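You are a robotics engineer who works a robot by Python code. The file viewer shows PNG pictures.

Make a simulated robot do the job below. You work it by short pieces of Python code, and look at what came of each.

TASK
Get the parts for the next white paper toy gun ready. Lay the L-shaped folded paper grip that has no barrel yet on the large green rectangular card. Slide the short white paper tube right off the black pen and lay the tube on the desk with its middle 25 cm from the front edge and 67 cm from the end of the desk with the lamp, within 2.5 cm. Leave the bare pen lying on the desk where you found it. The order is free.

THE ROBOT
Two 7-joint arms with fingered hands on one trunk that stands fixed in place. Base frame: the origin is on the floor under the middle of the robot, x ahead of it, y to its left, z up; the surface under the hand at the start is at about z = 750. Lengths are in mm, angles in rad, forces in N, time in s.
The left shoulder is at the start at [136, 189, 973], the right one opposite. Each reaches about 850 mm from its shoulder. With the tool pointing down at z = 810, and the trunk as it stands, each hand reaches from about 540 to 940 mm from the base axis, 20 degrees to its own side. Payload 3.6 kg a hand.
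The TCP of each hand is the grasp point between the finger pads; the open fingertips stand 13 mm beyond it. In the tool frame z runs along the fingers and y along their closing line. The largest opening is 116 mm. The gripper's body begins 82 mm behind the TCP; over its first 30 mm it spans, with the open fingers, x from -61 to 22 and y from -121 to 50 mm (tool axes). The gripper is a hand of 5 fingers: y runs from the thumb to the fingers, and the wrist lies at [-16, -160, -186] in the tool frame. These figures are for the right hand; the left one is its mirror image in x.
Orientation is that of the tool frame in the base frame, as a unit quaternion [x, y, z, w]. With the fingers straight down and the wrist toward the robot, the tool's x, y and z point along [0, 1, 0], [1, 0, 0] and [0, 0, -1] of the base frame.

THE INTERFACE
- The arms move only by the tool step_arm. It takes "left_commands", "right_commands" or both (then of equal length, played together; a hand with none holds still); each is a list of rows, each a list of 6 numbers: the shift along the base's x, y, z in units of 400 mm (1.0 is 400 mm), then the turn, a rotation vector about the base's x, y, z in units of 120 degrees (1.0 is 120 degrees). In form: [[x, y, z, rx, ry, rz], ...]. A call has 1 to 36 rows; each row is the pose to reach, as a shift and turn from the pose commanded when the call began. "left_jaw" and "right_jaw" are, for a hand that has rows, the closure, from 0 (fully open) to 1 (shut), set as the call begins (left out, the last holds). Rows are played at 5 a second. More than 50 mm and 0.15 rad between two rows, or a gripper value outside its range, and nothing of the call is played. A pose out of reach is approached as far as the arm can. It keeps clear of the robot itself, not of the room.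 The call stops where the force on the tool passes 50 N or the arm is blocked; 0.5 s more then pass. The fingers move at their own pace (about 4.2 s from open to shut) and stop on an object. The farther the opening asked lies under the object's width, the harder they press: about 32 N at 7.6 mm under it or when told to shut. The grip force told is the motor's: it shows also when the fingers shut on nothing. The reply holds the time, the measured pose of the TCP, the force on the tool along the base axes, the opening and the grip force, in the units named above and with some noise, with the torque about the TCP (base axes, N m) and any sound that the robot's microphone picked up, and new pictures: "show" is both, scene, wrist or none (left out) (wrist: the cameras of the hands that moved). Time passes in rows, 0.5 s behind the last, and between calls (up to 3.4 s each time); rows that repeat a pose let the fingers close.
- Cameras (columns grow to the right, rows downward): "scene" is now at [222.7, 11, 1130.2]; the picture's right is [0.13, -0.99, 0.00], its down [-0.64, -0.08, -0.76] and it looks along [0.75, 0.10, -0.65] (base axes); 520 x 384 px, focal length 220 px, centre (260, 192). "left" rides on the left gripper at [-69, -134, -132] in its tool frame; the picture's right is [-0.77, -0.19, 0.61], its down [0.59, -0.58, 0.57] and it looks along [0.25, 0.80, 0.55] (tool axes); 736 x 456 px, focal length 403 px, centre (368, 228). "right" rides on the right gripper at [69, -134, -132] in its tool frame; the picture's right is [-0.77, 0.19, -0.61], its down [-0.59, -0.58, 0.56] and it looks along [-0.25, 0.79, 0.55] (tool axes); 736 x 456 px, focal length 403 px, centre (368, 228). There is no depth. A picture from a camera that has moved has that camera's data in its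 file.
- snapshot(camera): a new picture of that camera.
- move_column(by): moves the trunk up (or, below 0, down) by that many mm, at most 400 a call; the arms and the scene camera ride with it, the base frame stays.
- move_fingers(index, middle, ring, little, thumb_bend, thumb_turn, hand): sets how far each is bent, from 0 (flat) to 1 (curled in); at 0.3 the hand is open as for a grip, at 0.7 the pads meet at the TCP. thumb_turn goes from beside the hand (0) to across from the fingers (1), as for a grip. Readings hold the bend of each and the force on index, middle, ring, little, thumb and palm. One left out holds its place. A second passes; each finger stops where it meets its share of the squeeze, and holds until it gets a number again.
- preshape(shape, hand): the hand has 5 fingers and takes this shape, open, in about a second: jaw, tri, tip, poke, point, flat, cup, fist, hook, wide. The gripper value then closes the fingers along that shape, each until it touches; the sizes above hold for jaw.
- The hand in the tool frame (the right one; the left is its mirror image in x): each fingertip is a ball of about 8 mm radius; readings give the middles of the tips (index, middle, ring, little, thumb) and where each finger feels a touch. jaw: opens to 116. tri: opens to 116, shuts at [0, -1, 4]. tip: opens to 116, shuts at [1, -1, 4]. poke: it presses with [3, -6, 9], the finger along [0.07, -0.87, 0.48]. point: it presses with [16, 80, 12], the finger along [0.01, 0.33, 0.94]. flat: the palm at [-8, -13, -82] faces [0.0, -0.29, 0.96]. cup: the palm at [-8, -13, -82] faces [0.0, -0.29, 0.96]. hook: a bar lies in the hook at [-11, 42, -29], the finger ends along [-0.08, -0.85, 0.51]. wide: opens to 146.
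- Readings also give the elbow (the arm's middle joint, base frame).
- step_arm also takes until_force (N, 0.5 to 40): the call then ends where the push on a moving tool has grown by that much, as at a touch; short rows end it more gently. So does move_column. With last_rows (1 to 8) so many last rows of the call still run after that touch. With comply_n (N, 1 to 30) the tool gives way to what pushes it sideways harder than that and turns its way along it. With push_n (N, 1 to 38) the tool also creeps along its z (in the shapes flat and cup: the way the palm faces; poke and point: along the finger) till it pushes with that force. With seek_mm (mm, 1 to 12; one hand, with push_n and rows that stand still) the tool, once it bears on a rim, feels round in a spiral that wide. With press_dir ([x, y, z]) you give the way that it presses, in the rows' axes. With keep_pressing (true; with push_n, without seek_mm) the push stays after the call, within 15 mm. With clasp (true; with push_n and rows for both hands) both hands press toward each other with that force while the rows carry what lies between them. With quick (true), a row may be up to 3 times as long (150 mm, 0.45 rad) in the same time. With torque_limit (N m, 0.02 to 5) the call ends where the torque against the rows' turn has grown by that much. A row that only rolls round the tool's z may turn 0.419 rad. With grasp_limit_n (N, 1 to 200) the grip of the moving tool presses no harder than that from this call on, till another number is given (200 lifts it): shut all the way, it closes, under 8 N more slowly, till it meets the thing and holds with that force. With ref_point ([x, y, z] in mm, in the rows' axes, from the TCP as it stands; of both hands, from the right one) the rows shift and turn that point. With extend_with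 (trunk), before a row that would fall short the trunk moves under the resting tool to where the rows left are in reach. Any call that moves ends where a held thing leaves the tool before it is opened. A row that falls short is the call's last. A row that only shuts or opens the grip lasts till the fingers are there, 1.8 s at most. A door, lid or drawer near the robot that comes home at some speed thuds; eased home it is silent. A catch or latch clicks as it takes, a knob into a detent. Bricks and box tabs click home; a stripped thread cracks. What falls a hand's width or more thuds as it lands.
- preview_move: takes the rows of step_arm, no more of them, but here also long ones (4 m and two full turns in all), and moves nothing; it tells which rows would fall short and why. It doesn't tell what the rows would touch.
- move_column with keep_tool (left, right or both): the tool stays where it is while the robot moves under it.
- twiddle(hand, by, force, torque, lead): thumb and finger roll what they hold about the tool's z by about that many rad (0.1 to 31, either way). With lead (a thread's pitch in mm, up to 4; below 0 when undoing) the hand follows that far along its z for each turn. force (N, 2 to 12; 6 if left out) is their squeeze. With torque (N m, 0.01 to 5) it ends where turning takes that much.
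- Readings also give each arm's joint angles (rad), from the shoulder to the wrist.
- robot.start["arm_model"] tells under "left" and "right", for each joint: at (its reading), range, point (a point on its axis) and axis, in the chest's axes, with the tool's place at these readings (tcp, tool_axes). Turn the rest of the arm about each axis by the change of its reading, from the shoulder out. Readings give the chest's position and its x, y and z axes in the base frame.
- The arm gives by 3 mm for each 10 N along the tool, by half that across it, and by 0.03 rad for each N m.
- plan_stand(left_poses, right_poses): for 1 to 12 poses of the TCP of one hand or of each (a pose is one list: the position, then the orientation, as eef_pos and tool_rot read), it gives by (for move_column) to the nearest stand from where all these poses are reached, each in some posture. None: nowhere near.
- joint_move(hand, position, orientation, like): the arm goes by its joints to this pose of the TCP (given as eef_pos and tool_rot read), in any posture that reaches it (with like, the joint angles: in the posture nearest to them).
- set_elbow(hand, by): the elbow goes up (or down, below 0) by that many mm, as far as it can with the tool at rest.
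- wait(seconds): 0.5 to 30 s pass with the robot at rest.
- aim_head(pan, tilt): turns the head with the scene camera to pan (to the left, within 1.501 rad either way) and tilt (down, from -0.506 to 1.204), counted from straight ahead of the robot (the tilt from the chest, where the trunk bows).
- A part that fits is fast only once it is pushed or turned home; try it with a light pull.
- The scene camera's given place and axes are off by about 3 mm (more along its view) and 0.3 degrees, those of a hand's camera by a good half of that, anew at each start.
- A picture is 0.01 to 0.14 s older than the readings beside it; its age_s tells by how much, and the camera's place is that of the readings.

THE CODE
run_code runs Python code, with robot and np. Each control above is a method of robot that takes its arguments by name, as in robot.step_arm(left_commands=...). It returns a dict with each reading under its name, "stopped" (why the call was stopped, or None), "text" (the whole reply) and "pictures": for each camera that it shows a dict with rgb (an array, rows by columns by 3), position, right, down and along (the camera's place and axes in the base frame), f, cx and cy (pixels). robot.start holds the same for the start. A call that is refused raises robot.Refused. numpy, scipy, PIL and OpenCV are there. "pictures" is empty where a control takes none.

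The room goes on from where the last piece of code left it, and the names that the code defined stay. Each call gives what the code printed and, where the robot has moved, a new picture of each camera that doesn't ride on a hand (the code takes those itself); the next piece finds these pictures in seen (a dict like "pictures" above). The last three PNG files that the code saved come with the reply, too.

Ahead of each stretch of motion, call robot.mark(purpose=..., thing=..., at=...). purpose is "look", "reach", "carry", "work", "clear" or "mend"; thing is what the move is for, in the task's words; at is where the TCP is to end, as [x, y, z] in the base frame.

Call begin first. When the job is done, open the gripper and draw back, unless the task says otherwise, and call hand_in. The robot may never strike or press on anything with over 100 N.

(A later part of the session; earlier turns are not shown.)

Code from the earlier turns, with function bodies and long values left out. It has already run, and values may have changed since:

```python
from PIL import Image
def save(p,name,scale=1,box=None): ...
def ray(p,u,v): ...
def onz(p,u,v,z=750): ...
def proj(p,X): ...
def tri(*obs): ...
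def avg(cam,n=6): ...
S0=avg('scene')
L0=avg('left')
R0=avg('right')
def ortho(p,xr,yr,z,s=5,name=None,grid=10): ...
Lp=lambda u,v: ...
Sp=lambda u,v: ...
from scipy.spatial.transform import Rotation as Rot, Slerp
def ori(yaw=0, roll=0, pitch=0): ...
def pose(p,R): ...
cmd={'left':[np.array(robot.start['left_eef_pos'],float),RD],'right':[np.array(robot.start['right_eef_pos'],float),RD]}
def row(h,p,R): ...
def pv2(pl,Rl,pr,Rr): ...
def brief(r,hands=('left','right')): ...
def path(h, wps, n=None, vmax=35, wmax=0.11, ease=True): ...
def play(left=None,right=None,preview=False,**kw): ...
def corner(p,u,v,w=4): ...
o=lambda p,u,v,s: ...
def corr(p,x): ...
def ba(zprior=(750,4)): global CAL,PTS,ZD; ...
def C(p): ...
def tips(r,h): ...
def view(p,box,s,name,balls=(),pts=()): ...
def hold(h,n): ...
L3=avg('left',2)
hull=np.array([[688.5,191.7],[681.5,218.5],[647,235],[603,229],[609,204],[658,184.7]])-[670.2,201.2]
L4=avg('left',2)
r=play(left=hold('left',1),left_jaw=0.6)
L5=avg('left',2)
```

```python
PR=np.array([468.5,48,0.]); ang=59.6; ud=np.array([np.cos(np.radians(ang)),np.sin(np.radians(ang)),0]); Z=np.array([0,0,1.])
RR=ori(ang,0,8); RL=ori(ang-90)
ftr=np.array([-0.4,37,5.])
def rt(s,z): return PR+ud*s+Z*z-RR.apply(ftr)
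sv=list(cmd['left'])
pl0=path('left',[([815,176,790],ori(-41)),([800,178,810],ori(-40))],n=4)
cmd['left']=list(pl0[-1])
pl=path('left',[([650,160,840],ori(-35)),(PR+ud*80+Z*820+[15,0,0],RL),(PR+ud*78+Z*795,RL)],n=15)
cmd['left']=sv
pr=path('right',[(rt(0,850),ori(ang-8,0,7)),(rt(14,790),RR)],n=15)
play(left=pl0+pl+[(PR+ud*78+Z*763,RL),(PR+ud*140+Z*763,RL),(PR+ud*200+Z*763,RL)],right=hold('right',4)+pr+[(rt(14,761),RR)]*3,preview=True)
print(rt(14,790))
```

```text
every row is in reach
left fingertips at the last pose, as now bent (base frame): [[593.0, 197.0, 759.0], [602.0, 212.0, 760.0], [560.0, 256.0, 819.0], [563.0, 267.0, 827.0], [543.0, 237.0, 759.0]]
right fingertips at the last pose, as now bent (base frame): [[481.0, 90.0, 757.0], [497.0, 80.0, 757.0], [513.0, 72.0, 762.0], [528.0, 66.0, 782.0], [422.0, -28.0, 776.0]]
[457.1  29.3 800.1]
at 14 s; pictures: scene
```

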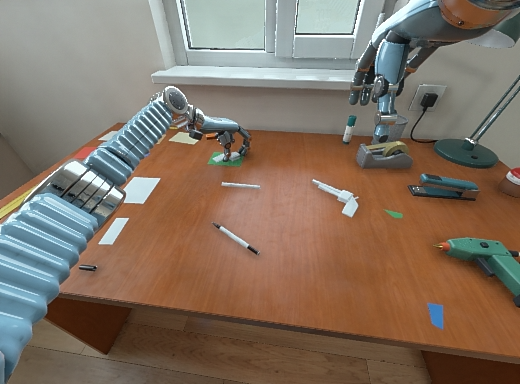

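```python
r=play(left=pl0)
robot.mark(purpose='reach',thing='short white paper tube on the black pen',at=(PR+ud*78+Z*795).round(0).tolist())
r=play(left=pl,right=pr,left_jaw=0.68,right_jaw=0.5)
brief(r)
L6=avg('left',4);L6['cam']='left';R6=avg('right',4);R6['cam']='right';S6=avg('scene',4);S6['cam']='scene'
pp=[PR+ud*s+Z*755.7 for s in (0,28,110.5,137.4)]
view(C(L6),(0,0,736,456),2,'a.png',list(tips(r,'left')[[0,1,4]])+list(tips(r,'right')[[0,1,4]]),pp)
view(C(R6),(0,0,736,456),2,'b.png',list(tips(r,'left')[[0,1,4]])+list(tips(r,'right')[[0,1,4]]),pp)
view(C(S6),(150,130,350,300),6,'c.png')
r6=r
```

```text
t 18.4 stopped: None
  left eef_pos [508.4, 113.9, 795.8]
  left tool_rot [0.868, 0.496, 0.001, 0.002]
  left wrist_force [0.2, -0.2, 0.3]
  left ft_torque [-0.02, 0.01, 0.01]
  left opening 38.1
  left finger_force 0.0
  left bend [0.57, 0.57, 0.95, 0.96, 0.57, 1.0]
  left finger forces [0.0, 0.1, 0.1, 0.0, 0.0, 0.0]
  left fingertips [[-8.6, 25.6, 5.1], [9.1, 26.2, 3.8], [25.5, -27.6, -51.0], [36.6, -28.9, -60.6], [0.1, -26.6, 4.1]]
  left joint angles [0.859, 1.34, -0.358, 2.492, 1.005, -1.175, 0.784]
  right eef_pos [456.3, 29.4, 799.7]
  right tool_rot [0.26, 0.963, -0.066, -0.018]
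  right wrist_force [-0.7, 0.4, 0.0]
  right ft_torque [-0.01, 0.01, 0.01]
  right opening 59.7
  right finger_force 0.1
  right bend [0.5, 0.5, 0.5, 0.5, 0.49, 1.0]
  right finger forces [0.0, 0.0, 0.0, 0.0, 0.1, 0.1]
  right fingertips [[8.4, 37.2, 5.3], [-10.0, 37.0, 3.8], [-27.3, 36.9, 0.2], [-43.7, 39.6, -16.6], [0.0, -38.0, 5.8]]
  right joint angles [1.358, 0.962, -0.742, 2.36, 1.213, -1.311, 0.565]
at 18 s; pictures: scene, a.png, b.png, c.png
```

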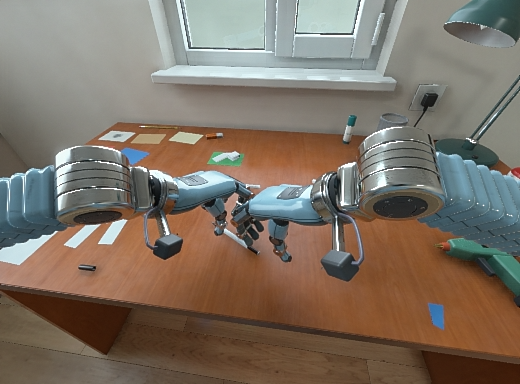

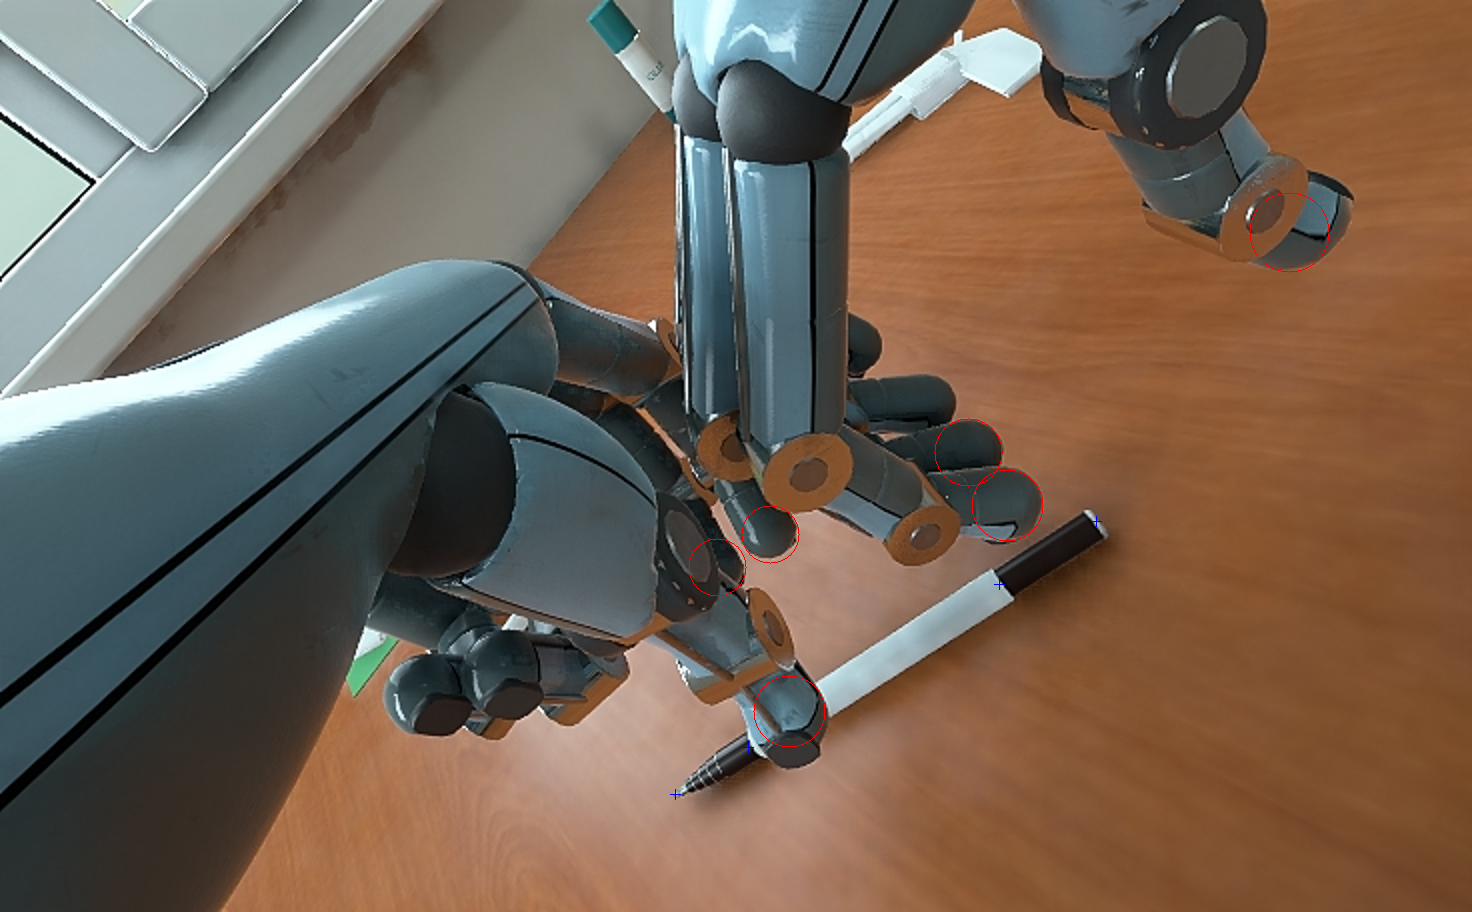

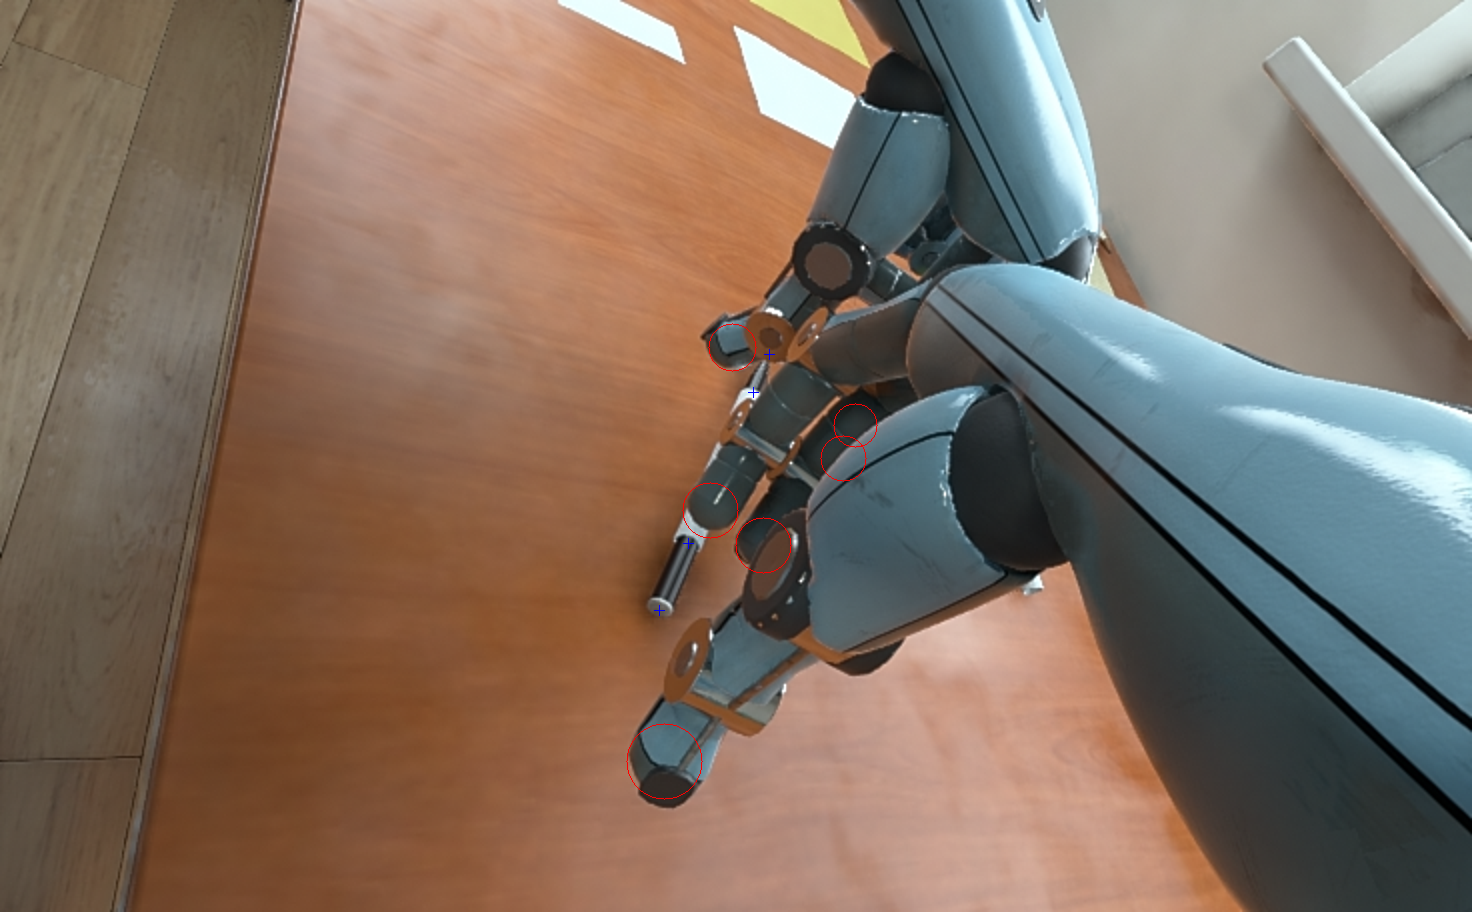

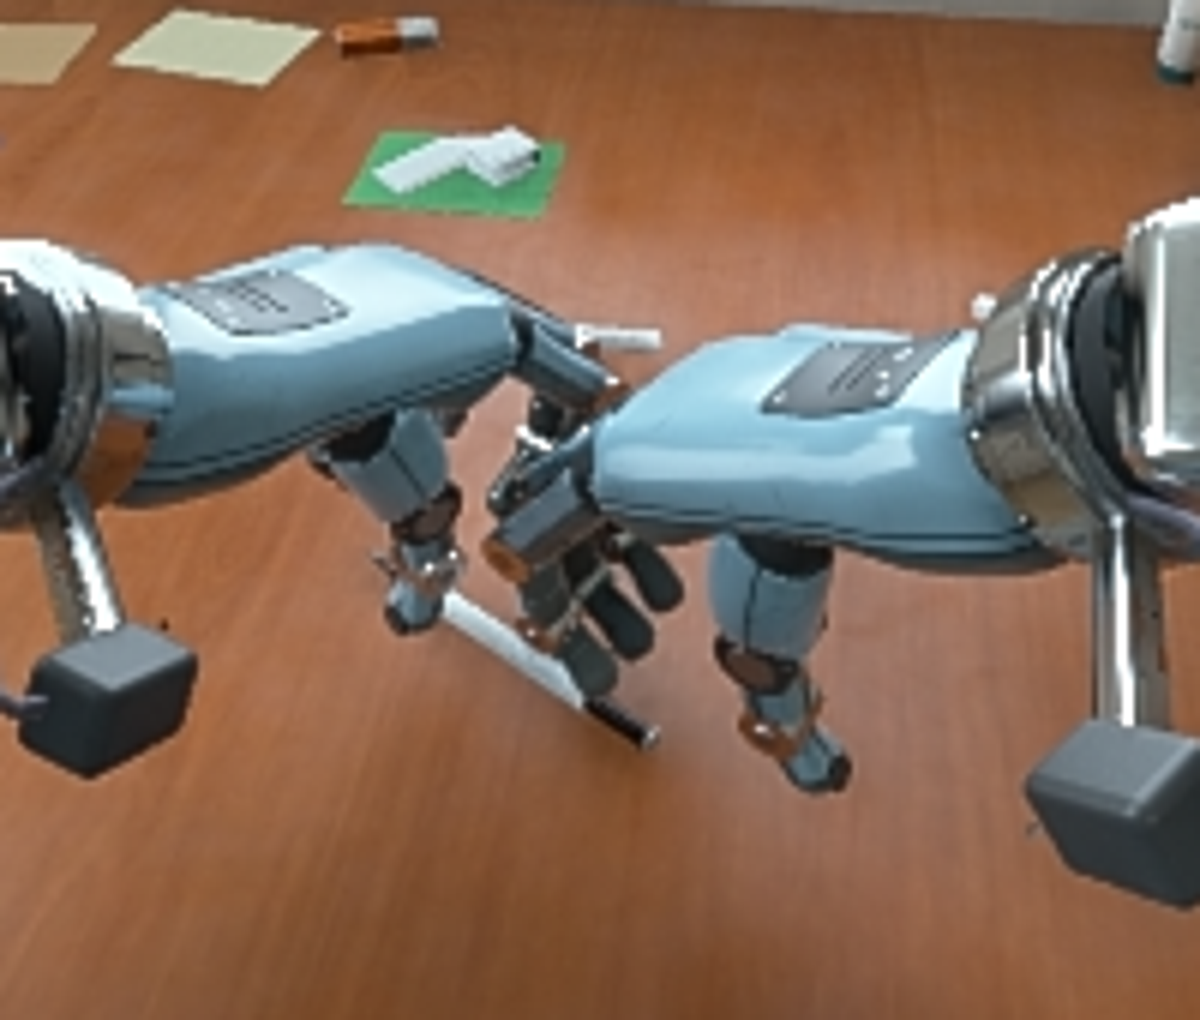

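```python
nl=np.array([ud[1],-ud[0],0])
def sl(X): return np.array([(X-PR)@ud,(X-PR)@nl,X[2]])
cL,cR,cS=C(L6),C(R6),C(S6)
for n,ob in dict(PIP=[o(cL,808,472,2),o(cR,810,335,2),(cS,150+503/6,130+560/6)],DIP=[o(cL,925,537,2),o(cR,738,420,2)],rear=[o(cL,1098,525,2),o(cR,659,607,2),(cS,150+651/6,130+738/6)],tuber=[o(cL,1003,586,2),o(cR,689,541,2),(cS,150+587/6,130+698/6)],tip=[o(cL,678,796,2),(C(L0),530+944/5,190+941/5)]).items():
    X,e=tri(*ob); print(n,X,sl(X),e)
for h in ('left','right'): print(h,[sl(X) for X in tips(r6,h)])
a=ortho(cL,(455,550),(35,180),755.7,8); b=ortho(cR,(455,550),(35,180),755.7,8)
Image.fromarray(a).save('a.png');Image.fromarray(b).save('b.png')
view(cL,(470,230,580,330),9,'c.png')
print('front edge',[onz(cR,u/2,v/2,750.4) for u,v in [(303,0),(215,440),(131,905)]])
print('lamp end',[onz(C(S0),410+u/8,110+v/8,750.4) for u,v in [(712,398),(805,468)]],[onz(C(R0),u/1.5,v/1.5,750.4) for u,v in [(820,600),(829,655)]])
```

```text
PIP [468.1  91.2 839.8] [ 37.1 -22.2 839.8] [array([-1. ,  0.4]), array([-1. , -0.5]), array([ 0.4, -0.1])]
DIP [466.6  84.  807.6] [ 30.1 -19.8 807.6] [array([-1.6, -1. ]), array([-1.3,  0.2])]
rear [468.   49.  756.6] [  0.6  -0.9 756.6] [array([-1.7, -0.8]), array([ 0.1, -0.2]), array([0. , 0.5])]
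tuber [481.6  72.5 756.7] [ 27.8  -1.  756.7] [array([-1.4, -0.5]), array([-0.8, -0.2]), array([0.1, 0.1])]
tip [538.  166.8 754.5] [137.7  -0.1 754.5] [array([-0. ,  0.1]), array([ 0. , -0.1])]
left [array([ 68.4,  26.7, 790.8]), array([ 86.1,  27.3, 792.1]), array([102.6, -26.7, 846.7]), array([113.7, -28. , 856.3]), array([ 77.2, -25.5, 791.6])]
right [array([ 13.9,  -9.6, 789.4]), array([ 13.9,   8.8, 790.9]), array([ 14.4,  26.1, 794.5]), array([ 19.4,  42.5, 810.7]), array([-60.7,  -1. , 799.1])]
front edge [array([351.9, 270.3, 750.4]), array([350.4,  84.8, 750.4]), array([351.1, -15. , 750.4])]
lamp end [array([ 915.5, -665. ,  750.4]), array([ 866.2, -666.3,  750.4])] [array([ 899.5, -665.8,  750.4]), array([ 829.9, -664.1,  750.4])]
at 18 s; pictures: a.png, b.png, c.png
```

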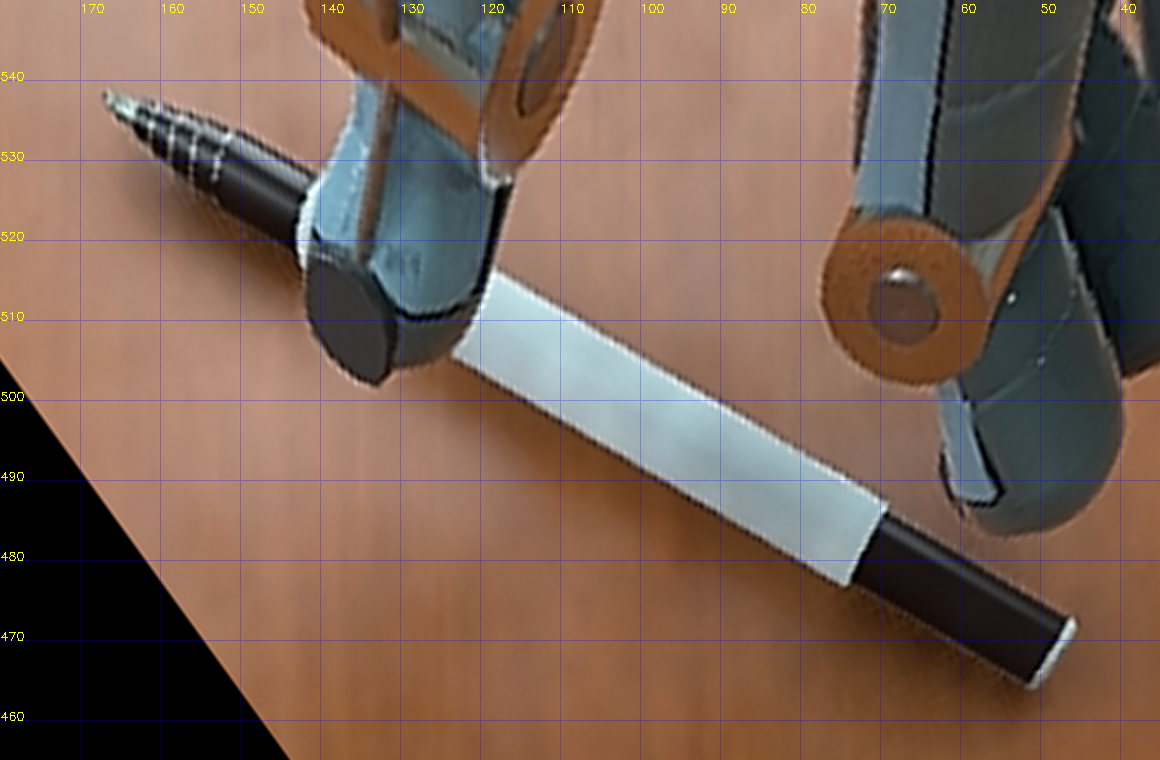

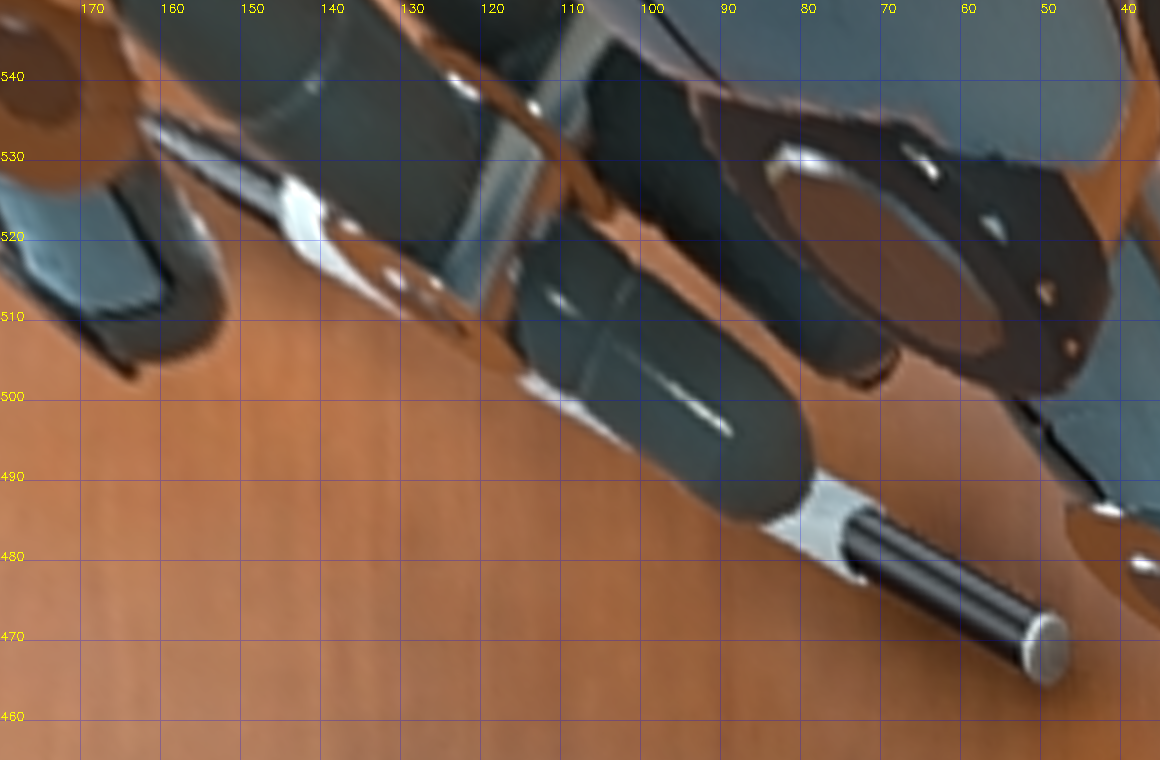

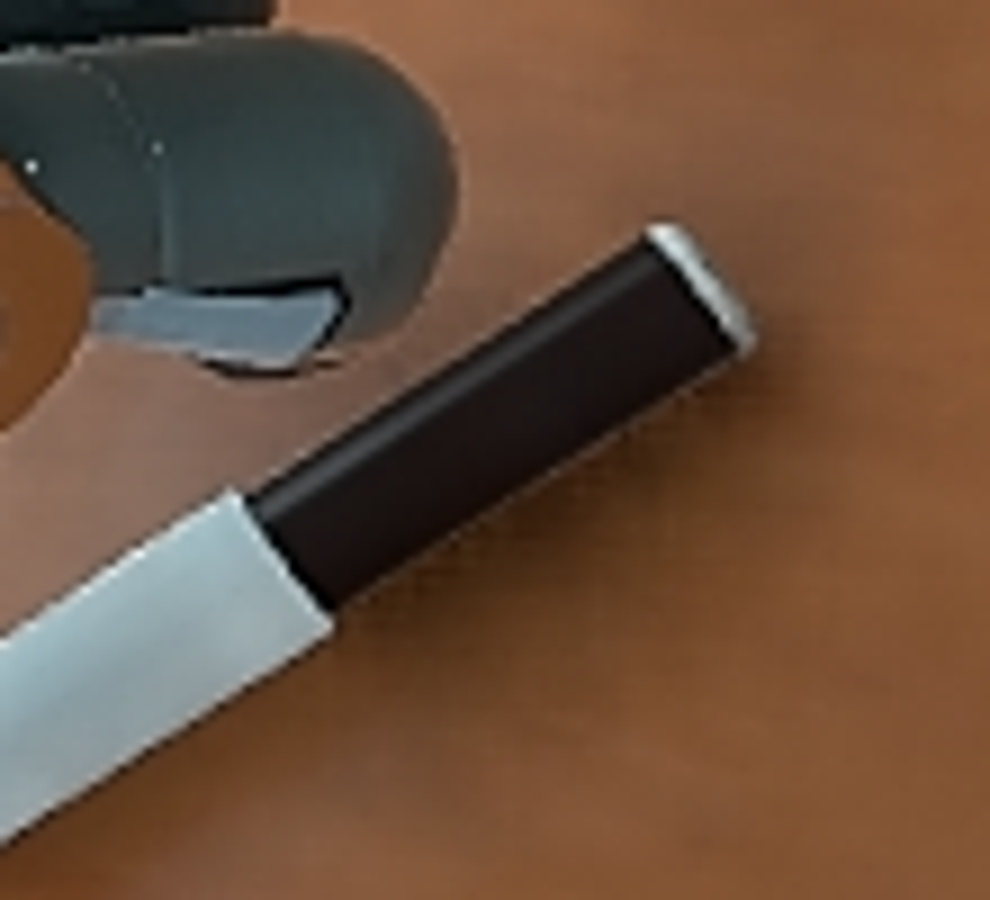

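```python
idx=sl(tips(r6,'right')[0])
pr1=cmd['right'][0]+ud*(12.5-idx[0])+nl*(-0.4-idx[1])+Z*(769.5-idx[2])
pl1=PR+ud*86+nl*(-0.4)+Z*765
robot.mark(purpose='reach',thing='black pen',at=pr1.round(0).tolist())
r=play(left=path('left',[(pl1+Z*18,RL),(pl1,RL)],n=5),right=path('right',[(pr1+Z*10,RR),(pr1,RR)],n=5),left_jaw=0.76)
brief(r)
for h in ('left','right'): print(h,[sl(X) for X in tips(r,h)])
def look(r,boxL=(300,170,600,400),boxR=(260,130,480,340)):
    L=avg('left',2);L['cam']='left';R=avg('right',2);R['cam']='right'
    b=list(tips(r,'left')[[0,1,4]])+list(tips(r,'right')[[0,1]])
    view(C(L),boxL,4,'a.png',b,pp);view(C(R),boxR,4,'b.png',b,pp); return C(L),C(R)
L7,R7=look(r)
```

```text
t 19.6 stopped: None
  left eef_pos [512.5, 122.4, 767.7]
  left tool_rot [0.868, 0.496, 0.0, 0.001]
  left wrist_force [-0.4, -0.6, 0.1]
  left ft_torque [-0.01, 0.02, 0.02]
  left opening 28.0
  left finger_force 0.1
  left bend [0.6, 0.6, 0.95, 0.96, 0.6, 1.0]
  left finger forces [0.0, 0.0, 0.0, 0.1, 0.0, 0.0]
  left fingertips [[-10.3, 22.9, 5.5], [8.5, 22.0, 4.8], [25.5, -27.6, -51.0], [35.9, -28.8, -59.4], [-0.4, -22.6, 4.0]]
  left joint angles [0.763, 1.328, -0.38, 2.47, 0.92, -1.105, 0.75]
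  right eef_pos [463.7, 24.0, 779.9]
  right tool_rot [0.262, 0.963, -0.065, -0.019]
  right wrist_force [0.0, 0.8, 0.8]
  right ft_torque [-0.01, -0.02, 0.03]
  right opening 59.7
  right finger_force 0.1
  right bend [0.5, 0.5, 0.5, 0.5, 0.49, 1.0]
  right finger forces [0.1, 0.1, 0.0, 0.0, 0.0, 0.1]
  right fingertips [[8.4, 37.2, 5.3], [-10.0, 37.0, 3.8], [-27.3, 36.9, 0.2], [-43.7, 39.6, -16.6], [0.0, -38.0, 5.8]]
  right joint angles [1.299, 0.977, -0.759, 2.347, 1.171, -1.269, 0.522]
left [array([ 76.1,  23.2, 762.3]), array([ 94.9,  22.3, 762.9]), array([112. , -27.3, 818.6]), array([122.5, -28.5, 827. ]), array([ 86.1, -22.3, 763.7])]
right [array([ 13. ,  -0.4, 769.6]), array([ 13. ,  18. , 771.1]), array([ 13.4,  35.3, 774.6]), array([ 18.3,  51.8, 790.9]), array([-61.6,   8. , 779.3])]
at 20 s; pictures: scene, a.png, b.png
```

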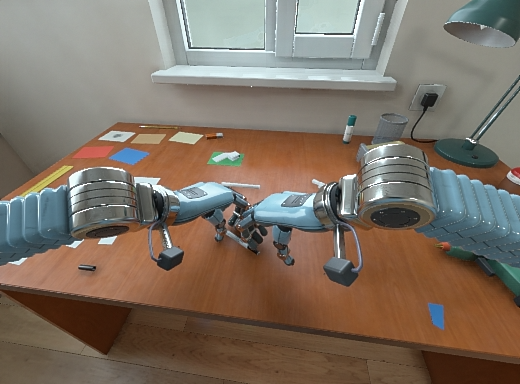

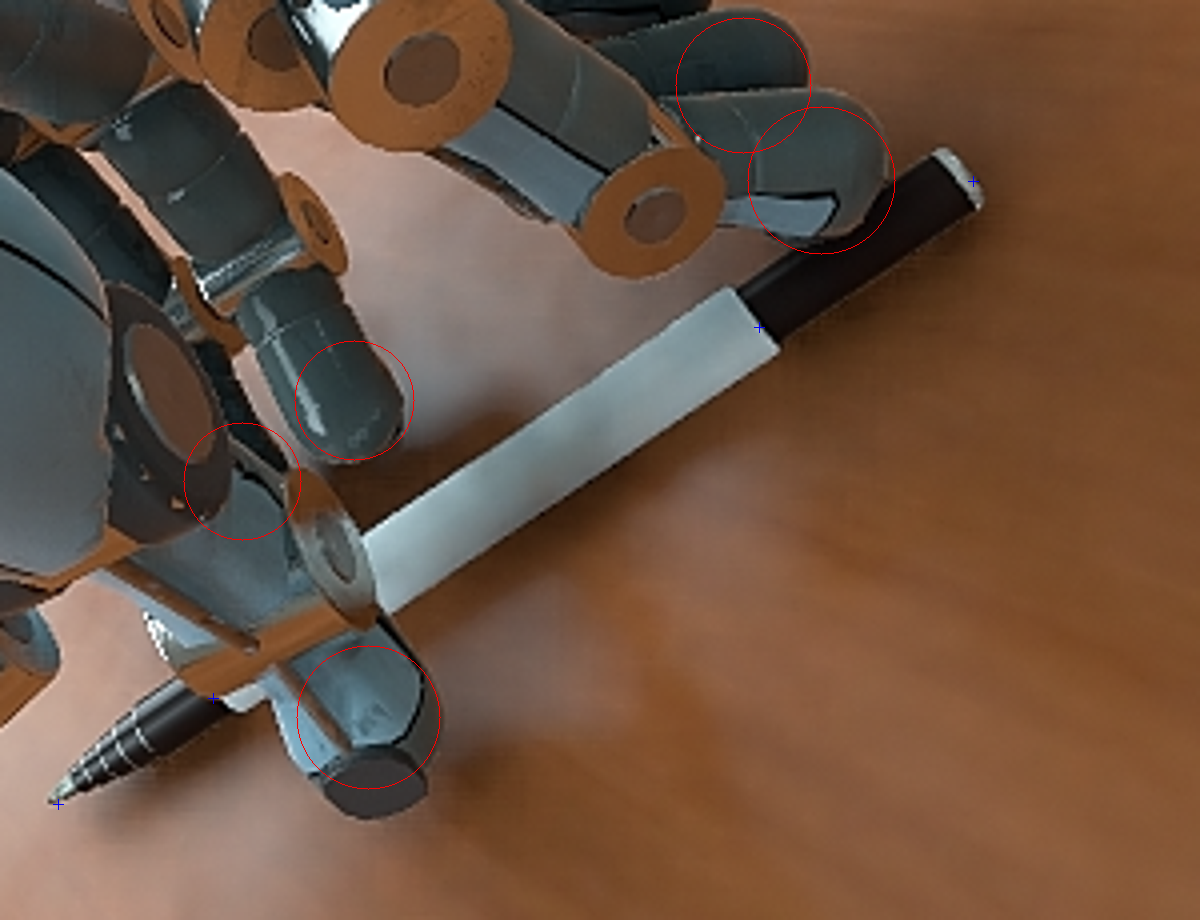

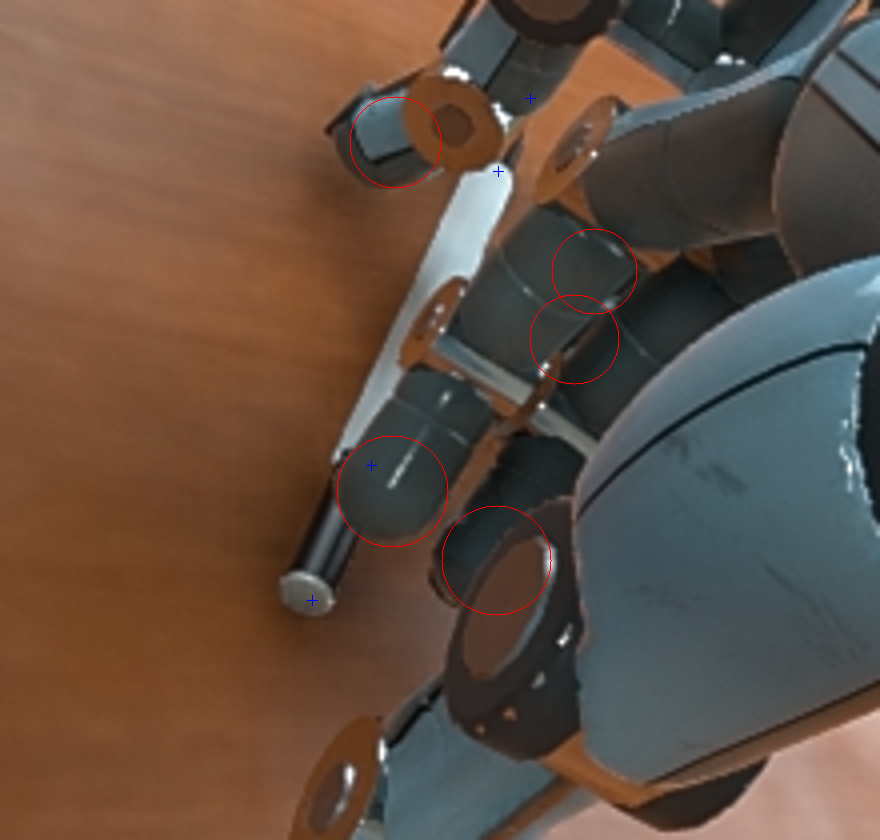

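```python
Xi,e=tri((L7,300+815/4,170+166/4),(R7,260+392/4,130+487/4));print(sl(Xi),e)
Xp,e=tri((L7,300+962/4,170+178/4),(R7,260+306/4,130+594/4));print(sl(Xp),e)
dl=sl(Xp)[1]-sl(Xi)[1]; print(dl)
dl=float(np.clip(dl,-1.2,1.2))
tg=cmd['right'][0]+nl*dl-Z*2
robot.mark(purpose='work',thing='black pen',at=(tg-Z*3).round(0).tolist())
r=play(right=[(tg,RR)]*5,push_n=7,press_dir=[0,0,-1],keep_pressing=True)
print(r['text'])
for h in ('left','right'): print(h,[sl(X) for X in tips(r,h)])
L8,R8=look(r)
```

```text
[ 12.5  -0.9 771.7] [array([1.2, 0.7]), array([ 1. , -0.3])]
[  0.4  -0.7 756.7] [array([2.2, 1.1]), array([ 1.8, -0.4])]
0.19059632136553506
clock: 20.8
left_eef_pos: [511.5, 121.3, 767.5]
left_tool_rot: [0.868, 0.496, 0.0, 0.001]
left_wrist_force: [-0.5, 0.2, -0.2]
left_mean force: [0.17, 0.05, -0.06]
left_ft_torque: [-0.01, -0.02, 0.01]
left_opening: 28.0
left_finger_force: 0.1
left_shape: tri
left_bend: [0.6, 0.6, 0.95, 0.96, 0.6, 1.0]
left_finger forces: [0.1, 0.1, 0.0, 0.0, 0.0, 0.0]
left_fingertips: [[-10.3, 22.9, 5.5], [8.5, 22.0, 4.8], [25.5, -27.6, -51.0], [35.9, -28.8, -59.4], [-0.4, -22.6, 4.0]]
left_joint angles: [0.761, 1.328, -0.38, 2.471, 0.918, -1.105, 0.752]
left_elbow: [252.5, 470.4, 902.4]
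right_eef_pos: [462.9, 24.6, 774.5]
right_tool_rot: [0.261, 0.964, -0.059, -0.017]
right_wrist_force: [-0.1, -0.4, 7.3]
right_mean force: [0.1, -0.13, 6.46]
right_still pressing with: 7
right_ft_torque: [0.24, -0.07, 0.01]
right_opening: 58.7
right_finger_force: 0.1
right_shape: jaw
right_bend: [0.51, 0.5, 0.5, 0.5, 0.49, 1.0]
right_finger forces: [7.2, 0.0, 0.0, 0.0, 0.0, 0.0]
right_fingertips: [[7.9, 36.1, 3.9], [-10.0, 37.0, 3.8], [-27.3, 36.9, 0.2], [-43.7, 39.6, -16.6], [0.0, -38.0, 5.8]]
right_touch: [[8.6, 35.1, 12.7], -, -, -, -]
right_joint angles: [1.279, 0.976, -0.764, 2.349, 1.15, -1.251, 0.518]
right_elbow: [376.6, -374.5, 895.8]
right joints allow a turn about the tool's z of: [1.396, -2.443]
trunk travel left (down, up): [-166.0, 597.0]
chest position: [95.1, -0.5, 971.0]
chest axes: [[0.9478, 0.0, -0.319], [0.0, 1.0, 0.0], [0.319, 0.0, 0.9478]]
head pan, tilt: [0.129, 0.705]
left [array([ 74.6,  22.9, 762.1]), array([ 93.4,  22. , 762.7]), array([110.6, -27.6, 818.4]), array([121. , -28.8, 826.8]), array([ 84.6, -22.6, 763.5])]
right [array([ 12.3,  -1. , 766.2]), array([ 13.3,  16.9, 766.2]), array([ 13.6,  34.2, 769.7]), array([ 18.4,  50.7, 786. ]), array([-61.4,   7.1, 773.4])]
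at 21 s; pictures: scene, a.png, b.png
```

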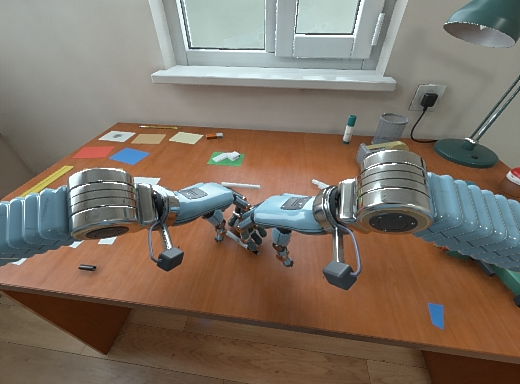

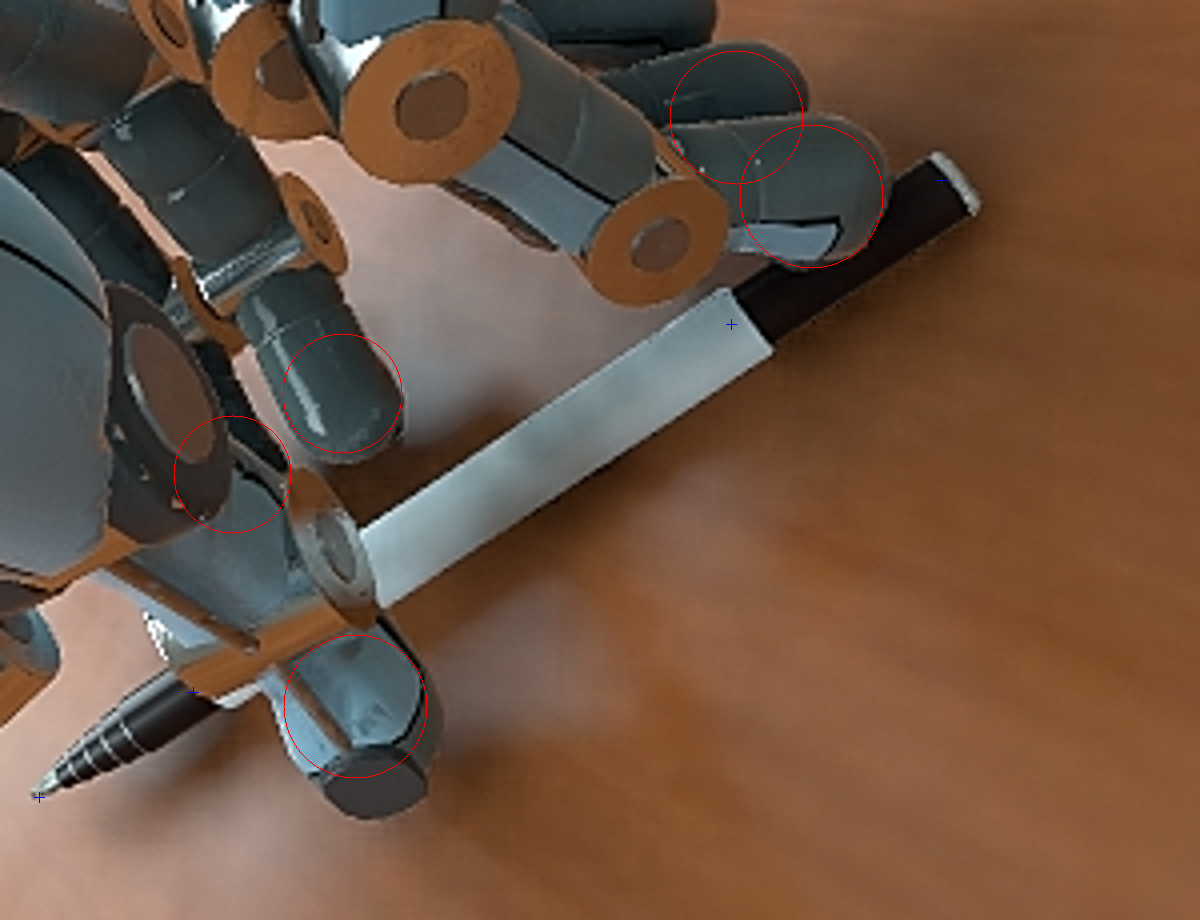

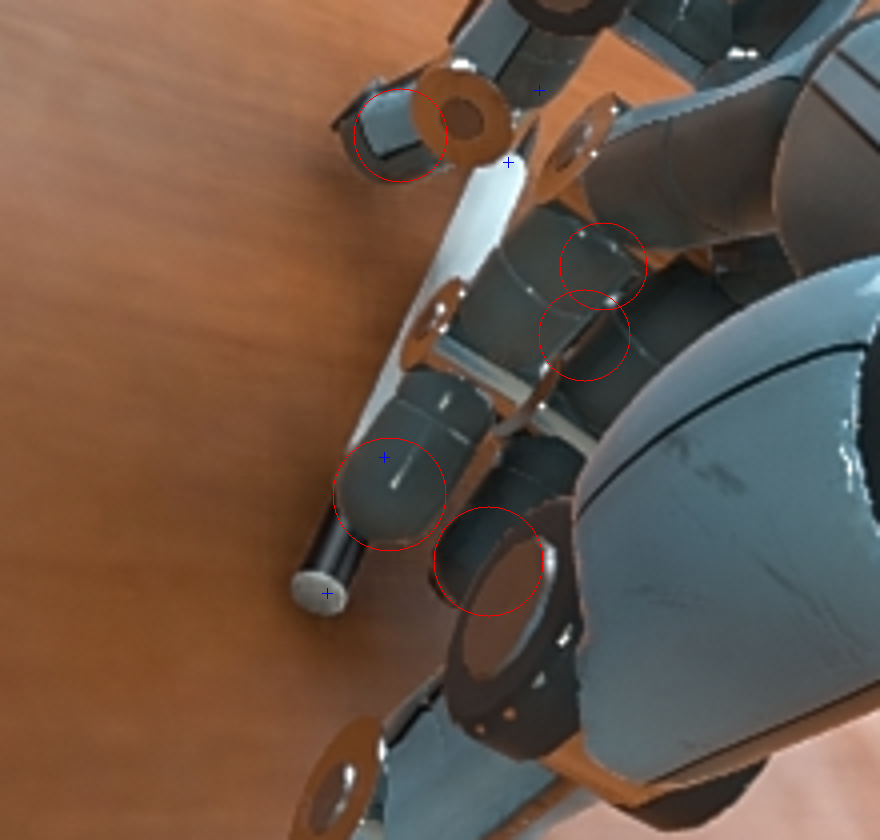

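```python
cmd['right']=[np.array(r['right_eef_pos'],float)-Z*2,RR]
tg=cmd['left'][0]-Z*4.5
robot.mark(purpose='reach',thing='short white paper tube',at=(tg+Z*2).round(0).tolist())
r=play(left=path('left',[(tg,RL)],n=3),until_force=2.0)
brief(r); print(r.get('right_still pressing with'))
if r['stopped'] is None and max(r['left_finger forces'])<1:
    r=play(left=hold('left',1),left_jaw=1.0,grasp_limit_n=4)
    brief(r); print(r.get('right_still pressing with'),r.get('left_mean force'),r.get('right_mean force'))
for h in ('left','right'): print(h,[sl(X) for X in tips(r,h)])
L9,R9=look(r)
```

```text
t 22.2 stopped: stopped in row 3 (left hand): the force on the tool changed by as much as was asked; the commanded pose now lies on the row's line, as far along as the tool got
  left eef_pos [511.3, 121.7, 762.7]
  left tool_rot [0.868, 0.496, 0.0, 0.001]
  left wrist_force [0.6, -0.4, 0.2]
  left ft_torque [0.01, 0.0, 0.03]
  left opening 27.7
  left finger_force 0.1
  left bend [0.6, 0.6, 0.95, 0.96, 0.6, 1.0]
  left finger forces [0.5, 0.1, 0.0, 0.0, 0.1, 0.0]
  left fingertips [[-8.4, 21.8, 4.0], [8.5, 22.0, 4.8], [25.5, -27.6, -51.0], [35.9, -28.8, -59.4], [-0.4, -22.6, 4.0]]
  left joint angles [0.754, 1.325, -0.386, 2.47, 0.908, -1.1, 0.75]
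  right eef_pos [463.9, 24.6, 776.4]
  right tool_rot [0.26, 0.963, -0.062, -0.019]
  right wrist_force [-1.0, -1.3, 7.4]
  right ft_torque [0.2, -0.01, 0.02]
  right opening 59.3
  right finger_force 0.1
  right bend [0.5, 0.5, 0.5, 0.5, 0.49, 1.0]
  right finger forces [7.1, 0.0, 0.0, 0.0, 0.0, 0.0]
  right fingertips [[9.5, 36.4, 4.6], [-10.0, 37.0, 3.8], [-27.3, 36.9, 0.2], [-43.7, 39.6, -16.6], [0.0, -38.0, 5.8]]
  right joint angles [1.286, 0.974, -0.764, 2.346, 1.157, -1.258, 0.517]
  left_touch [[-14.4, 18.9, 13.3], None, None, None, None]
  right_touch [[8.8, 36.7, 13.9], None, None, None, None]
7
left [array([ 76.8,  21.4, 758.7]), array([ 93.7,  21.6, 757.9]), array([110.8, -28. , 813.6]), array([121.2, -29.2, 822. ]), array([ 84.9, -23. , 758.7])]
right [array([ 13. ,  -1.8, 767.2]), array([ 13.7,  17.7, 767.8]), array([ 14.1,  35. , 771.3]), array([ 19. ,  51.5, 787.5]), array([-60.9,   8. , 775.6])]
at 22 s; pictures: scene, a.png, b.png
```

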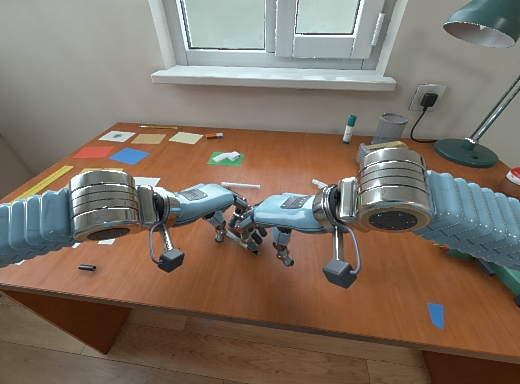

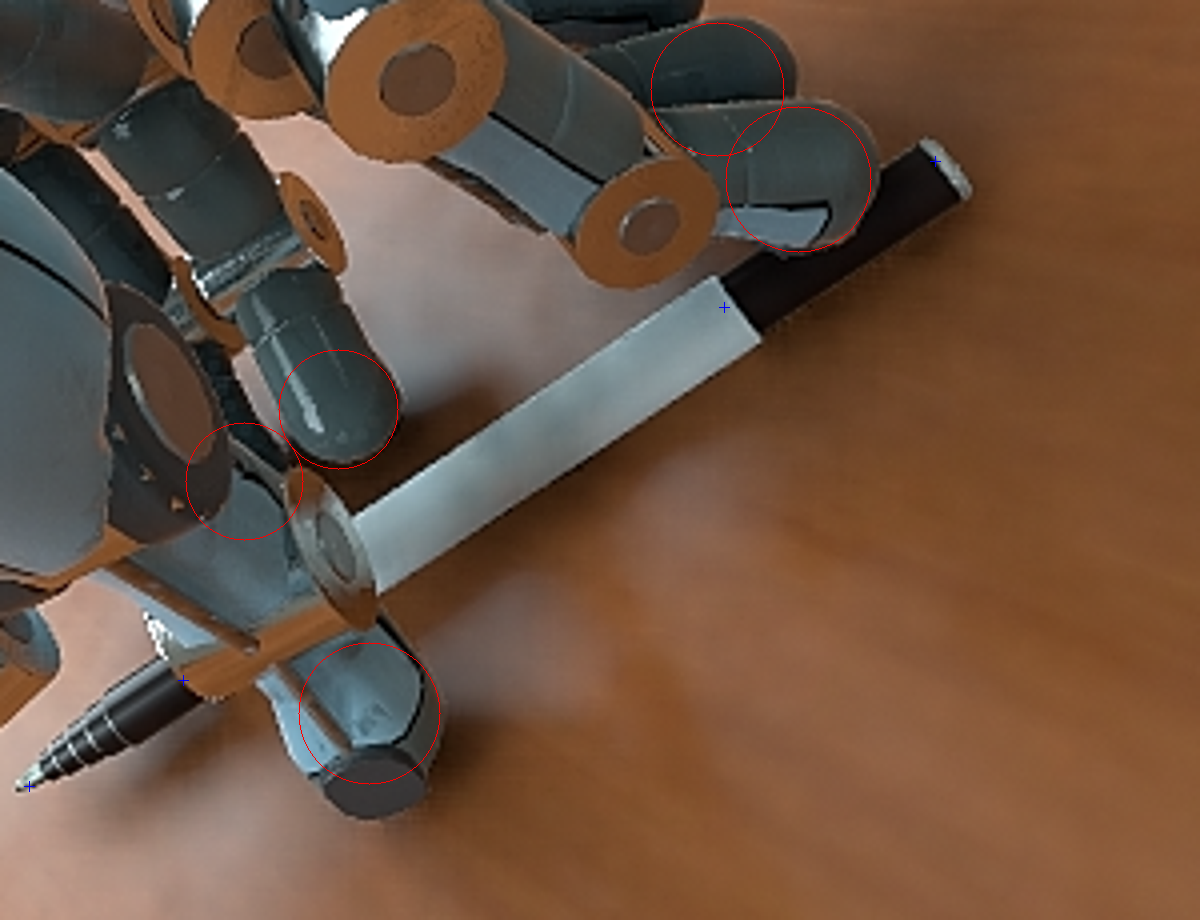

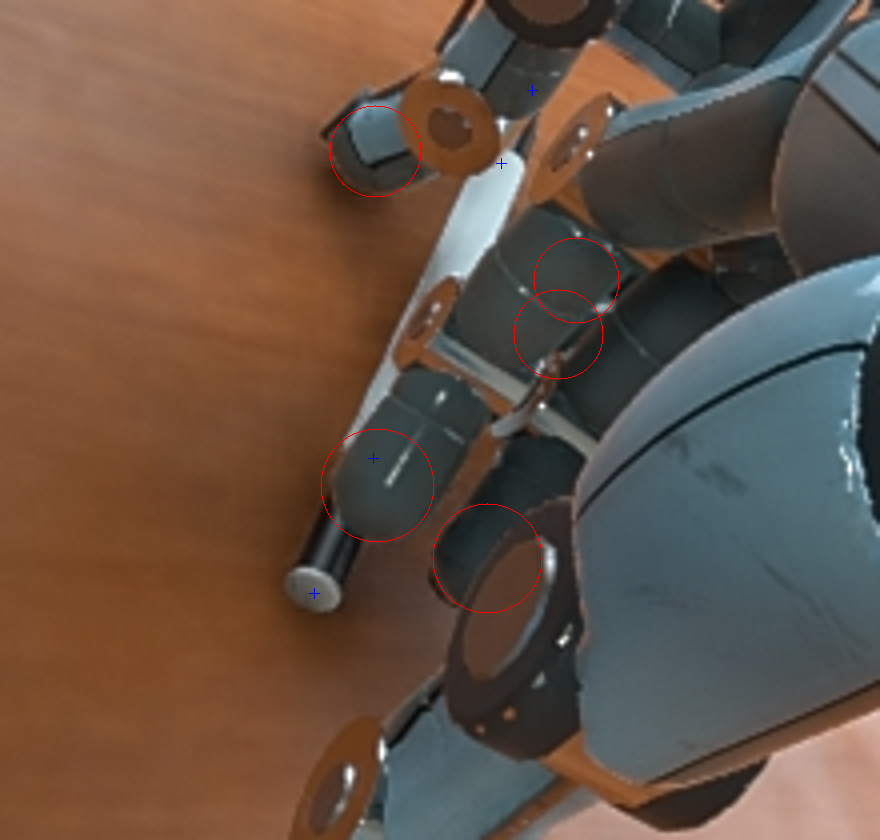

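```python
cmd['left'][1]=RL
r=play(left=hold('left',1),left_jaw=1.0,grasp_limit_n=4)
brief(r); print(r.get('right_still pressing with'),r.get('left_mean force'),r.get('right_mean force'))
for h in ('left','right'): print(h,[sl(X) for X in tips(r,h)])
L9,R9=look(r)
```

```text
t 24.4 stopped: None
  left eef_pos [511.4, 121.6, 762.9]
  left tool_rot [0.868, 0.496, 0.0, 0.001]
  left wrist_force [-0.1, 1.2, 3.7]
  left ft_torque [0.03, 0.03, -0.03]
  left opening 4.6
  left finger_force 3.2
  left bend [0.7, 0.7, 1.0, 1.0, 0.66, 1.0]
  left finger forces [1.7, 1.6, 0.0, 0.0, 5.6, 0.0]
  left fingertips [[-10.2, 8.0, 4.8], [8.9, 6.4, 5.1], [25.6, -25.7, -58.8], [37.9, -28.3, -68.4], [0.5, -13.0, 3.9]]
  left joint angles [0.756, 1.323, -0.386, 2.47, 0.906, -1.101, 0.75]
  right eef_pos [463.8, 24.3, 776.6]
  right tool_rot [0.262, 0.963, -0.062, -0.016]
  right wrist_force [-0.2, 1.2, 6.6]
  right ft_torque [0.23, -0.09, -0.01]
  right opening 59.9
  right finger_force 0.0
  right bend [0.49, 0.5, 0.5, 0.5, 0.49, 1.0]
  right finger forces [6.7, 0.0, 0.1, 0.1, 0.0, 0.0]
  right fingertips [[9.5, 36.4, 4.6], [-10.0, 37.0, 3.8], [-27.3, 36.9, 0.2], [-43.7, 39.6, -16.6], [0.0, -38.0, 5.8]]
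  right joint angles [1.286, 0.976, -0.763, 2.349, 1.155, -1.258, 0.517]
  left_touch [[-10.3, 1.8, 6.2], [9.9, 1.0, 7.1], None, None, [-0.7, -12.7, 9.2]]
  right_touch [[7.9, 37.4, 13.8], None, None, None, None]
7 [0.02, -0.16, 1.17] [-0.09, -0.55, 6.85]
left [array([ 75. ,   7.7, 758.1]), array([ 94.1,   6.2, 757.8]), array([110.9, -26. , 821.6]), array([123.2, -28.6, 831.2]), array([ 85.7, -13.2, 759. ])]
right [array([ 12.7,  -1.5, 767.4]), array([ 13.4,  18. , 768.1]), array([ 13.7,  35.3, 771.7]), array([ 18.6,  51.6, 788.1]), array([-61.2,   7.9, 775.7])]
at 25 s; pictures: scene, a.png, b.png
```

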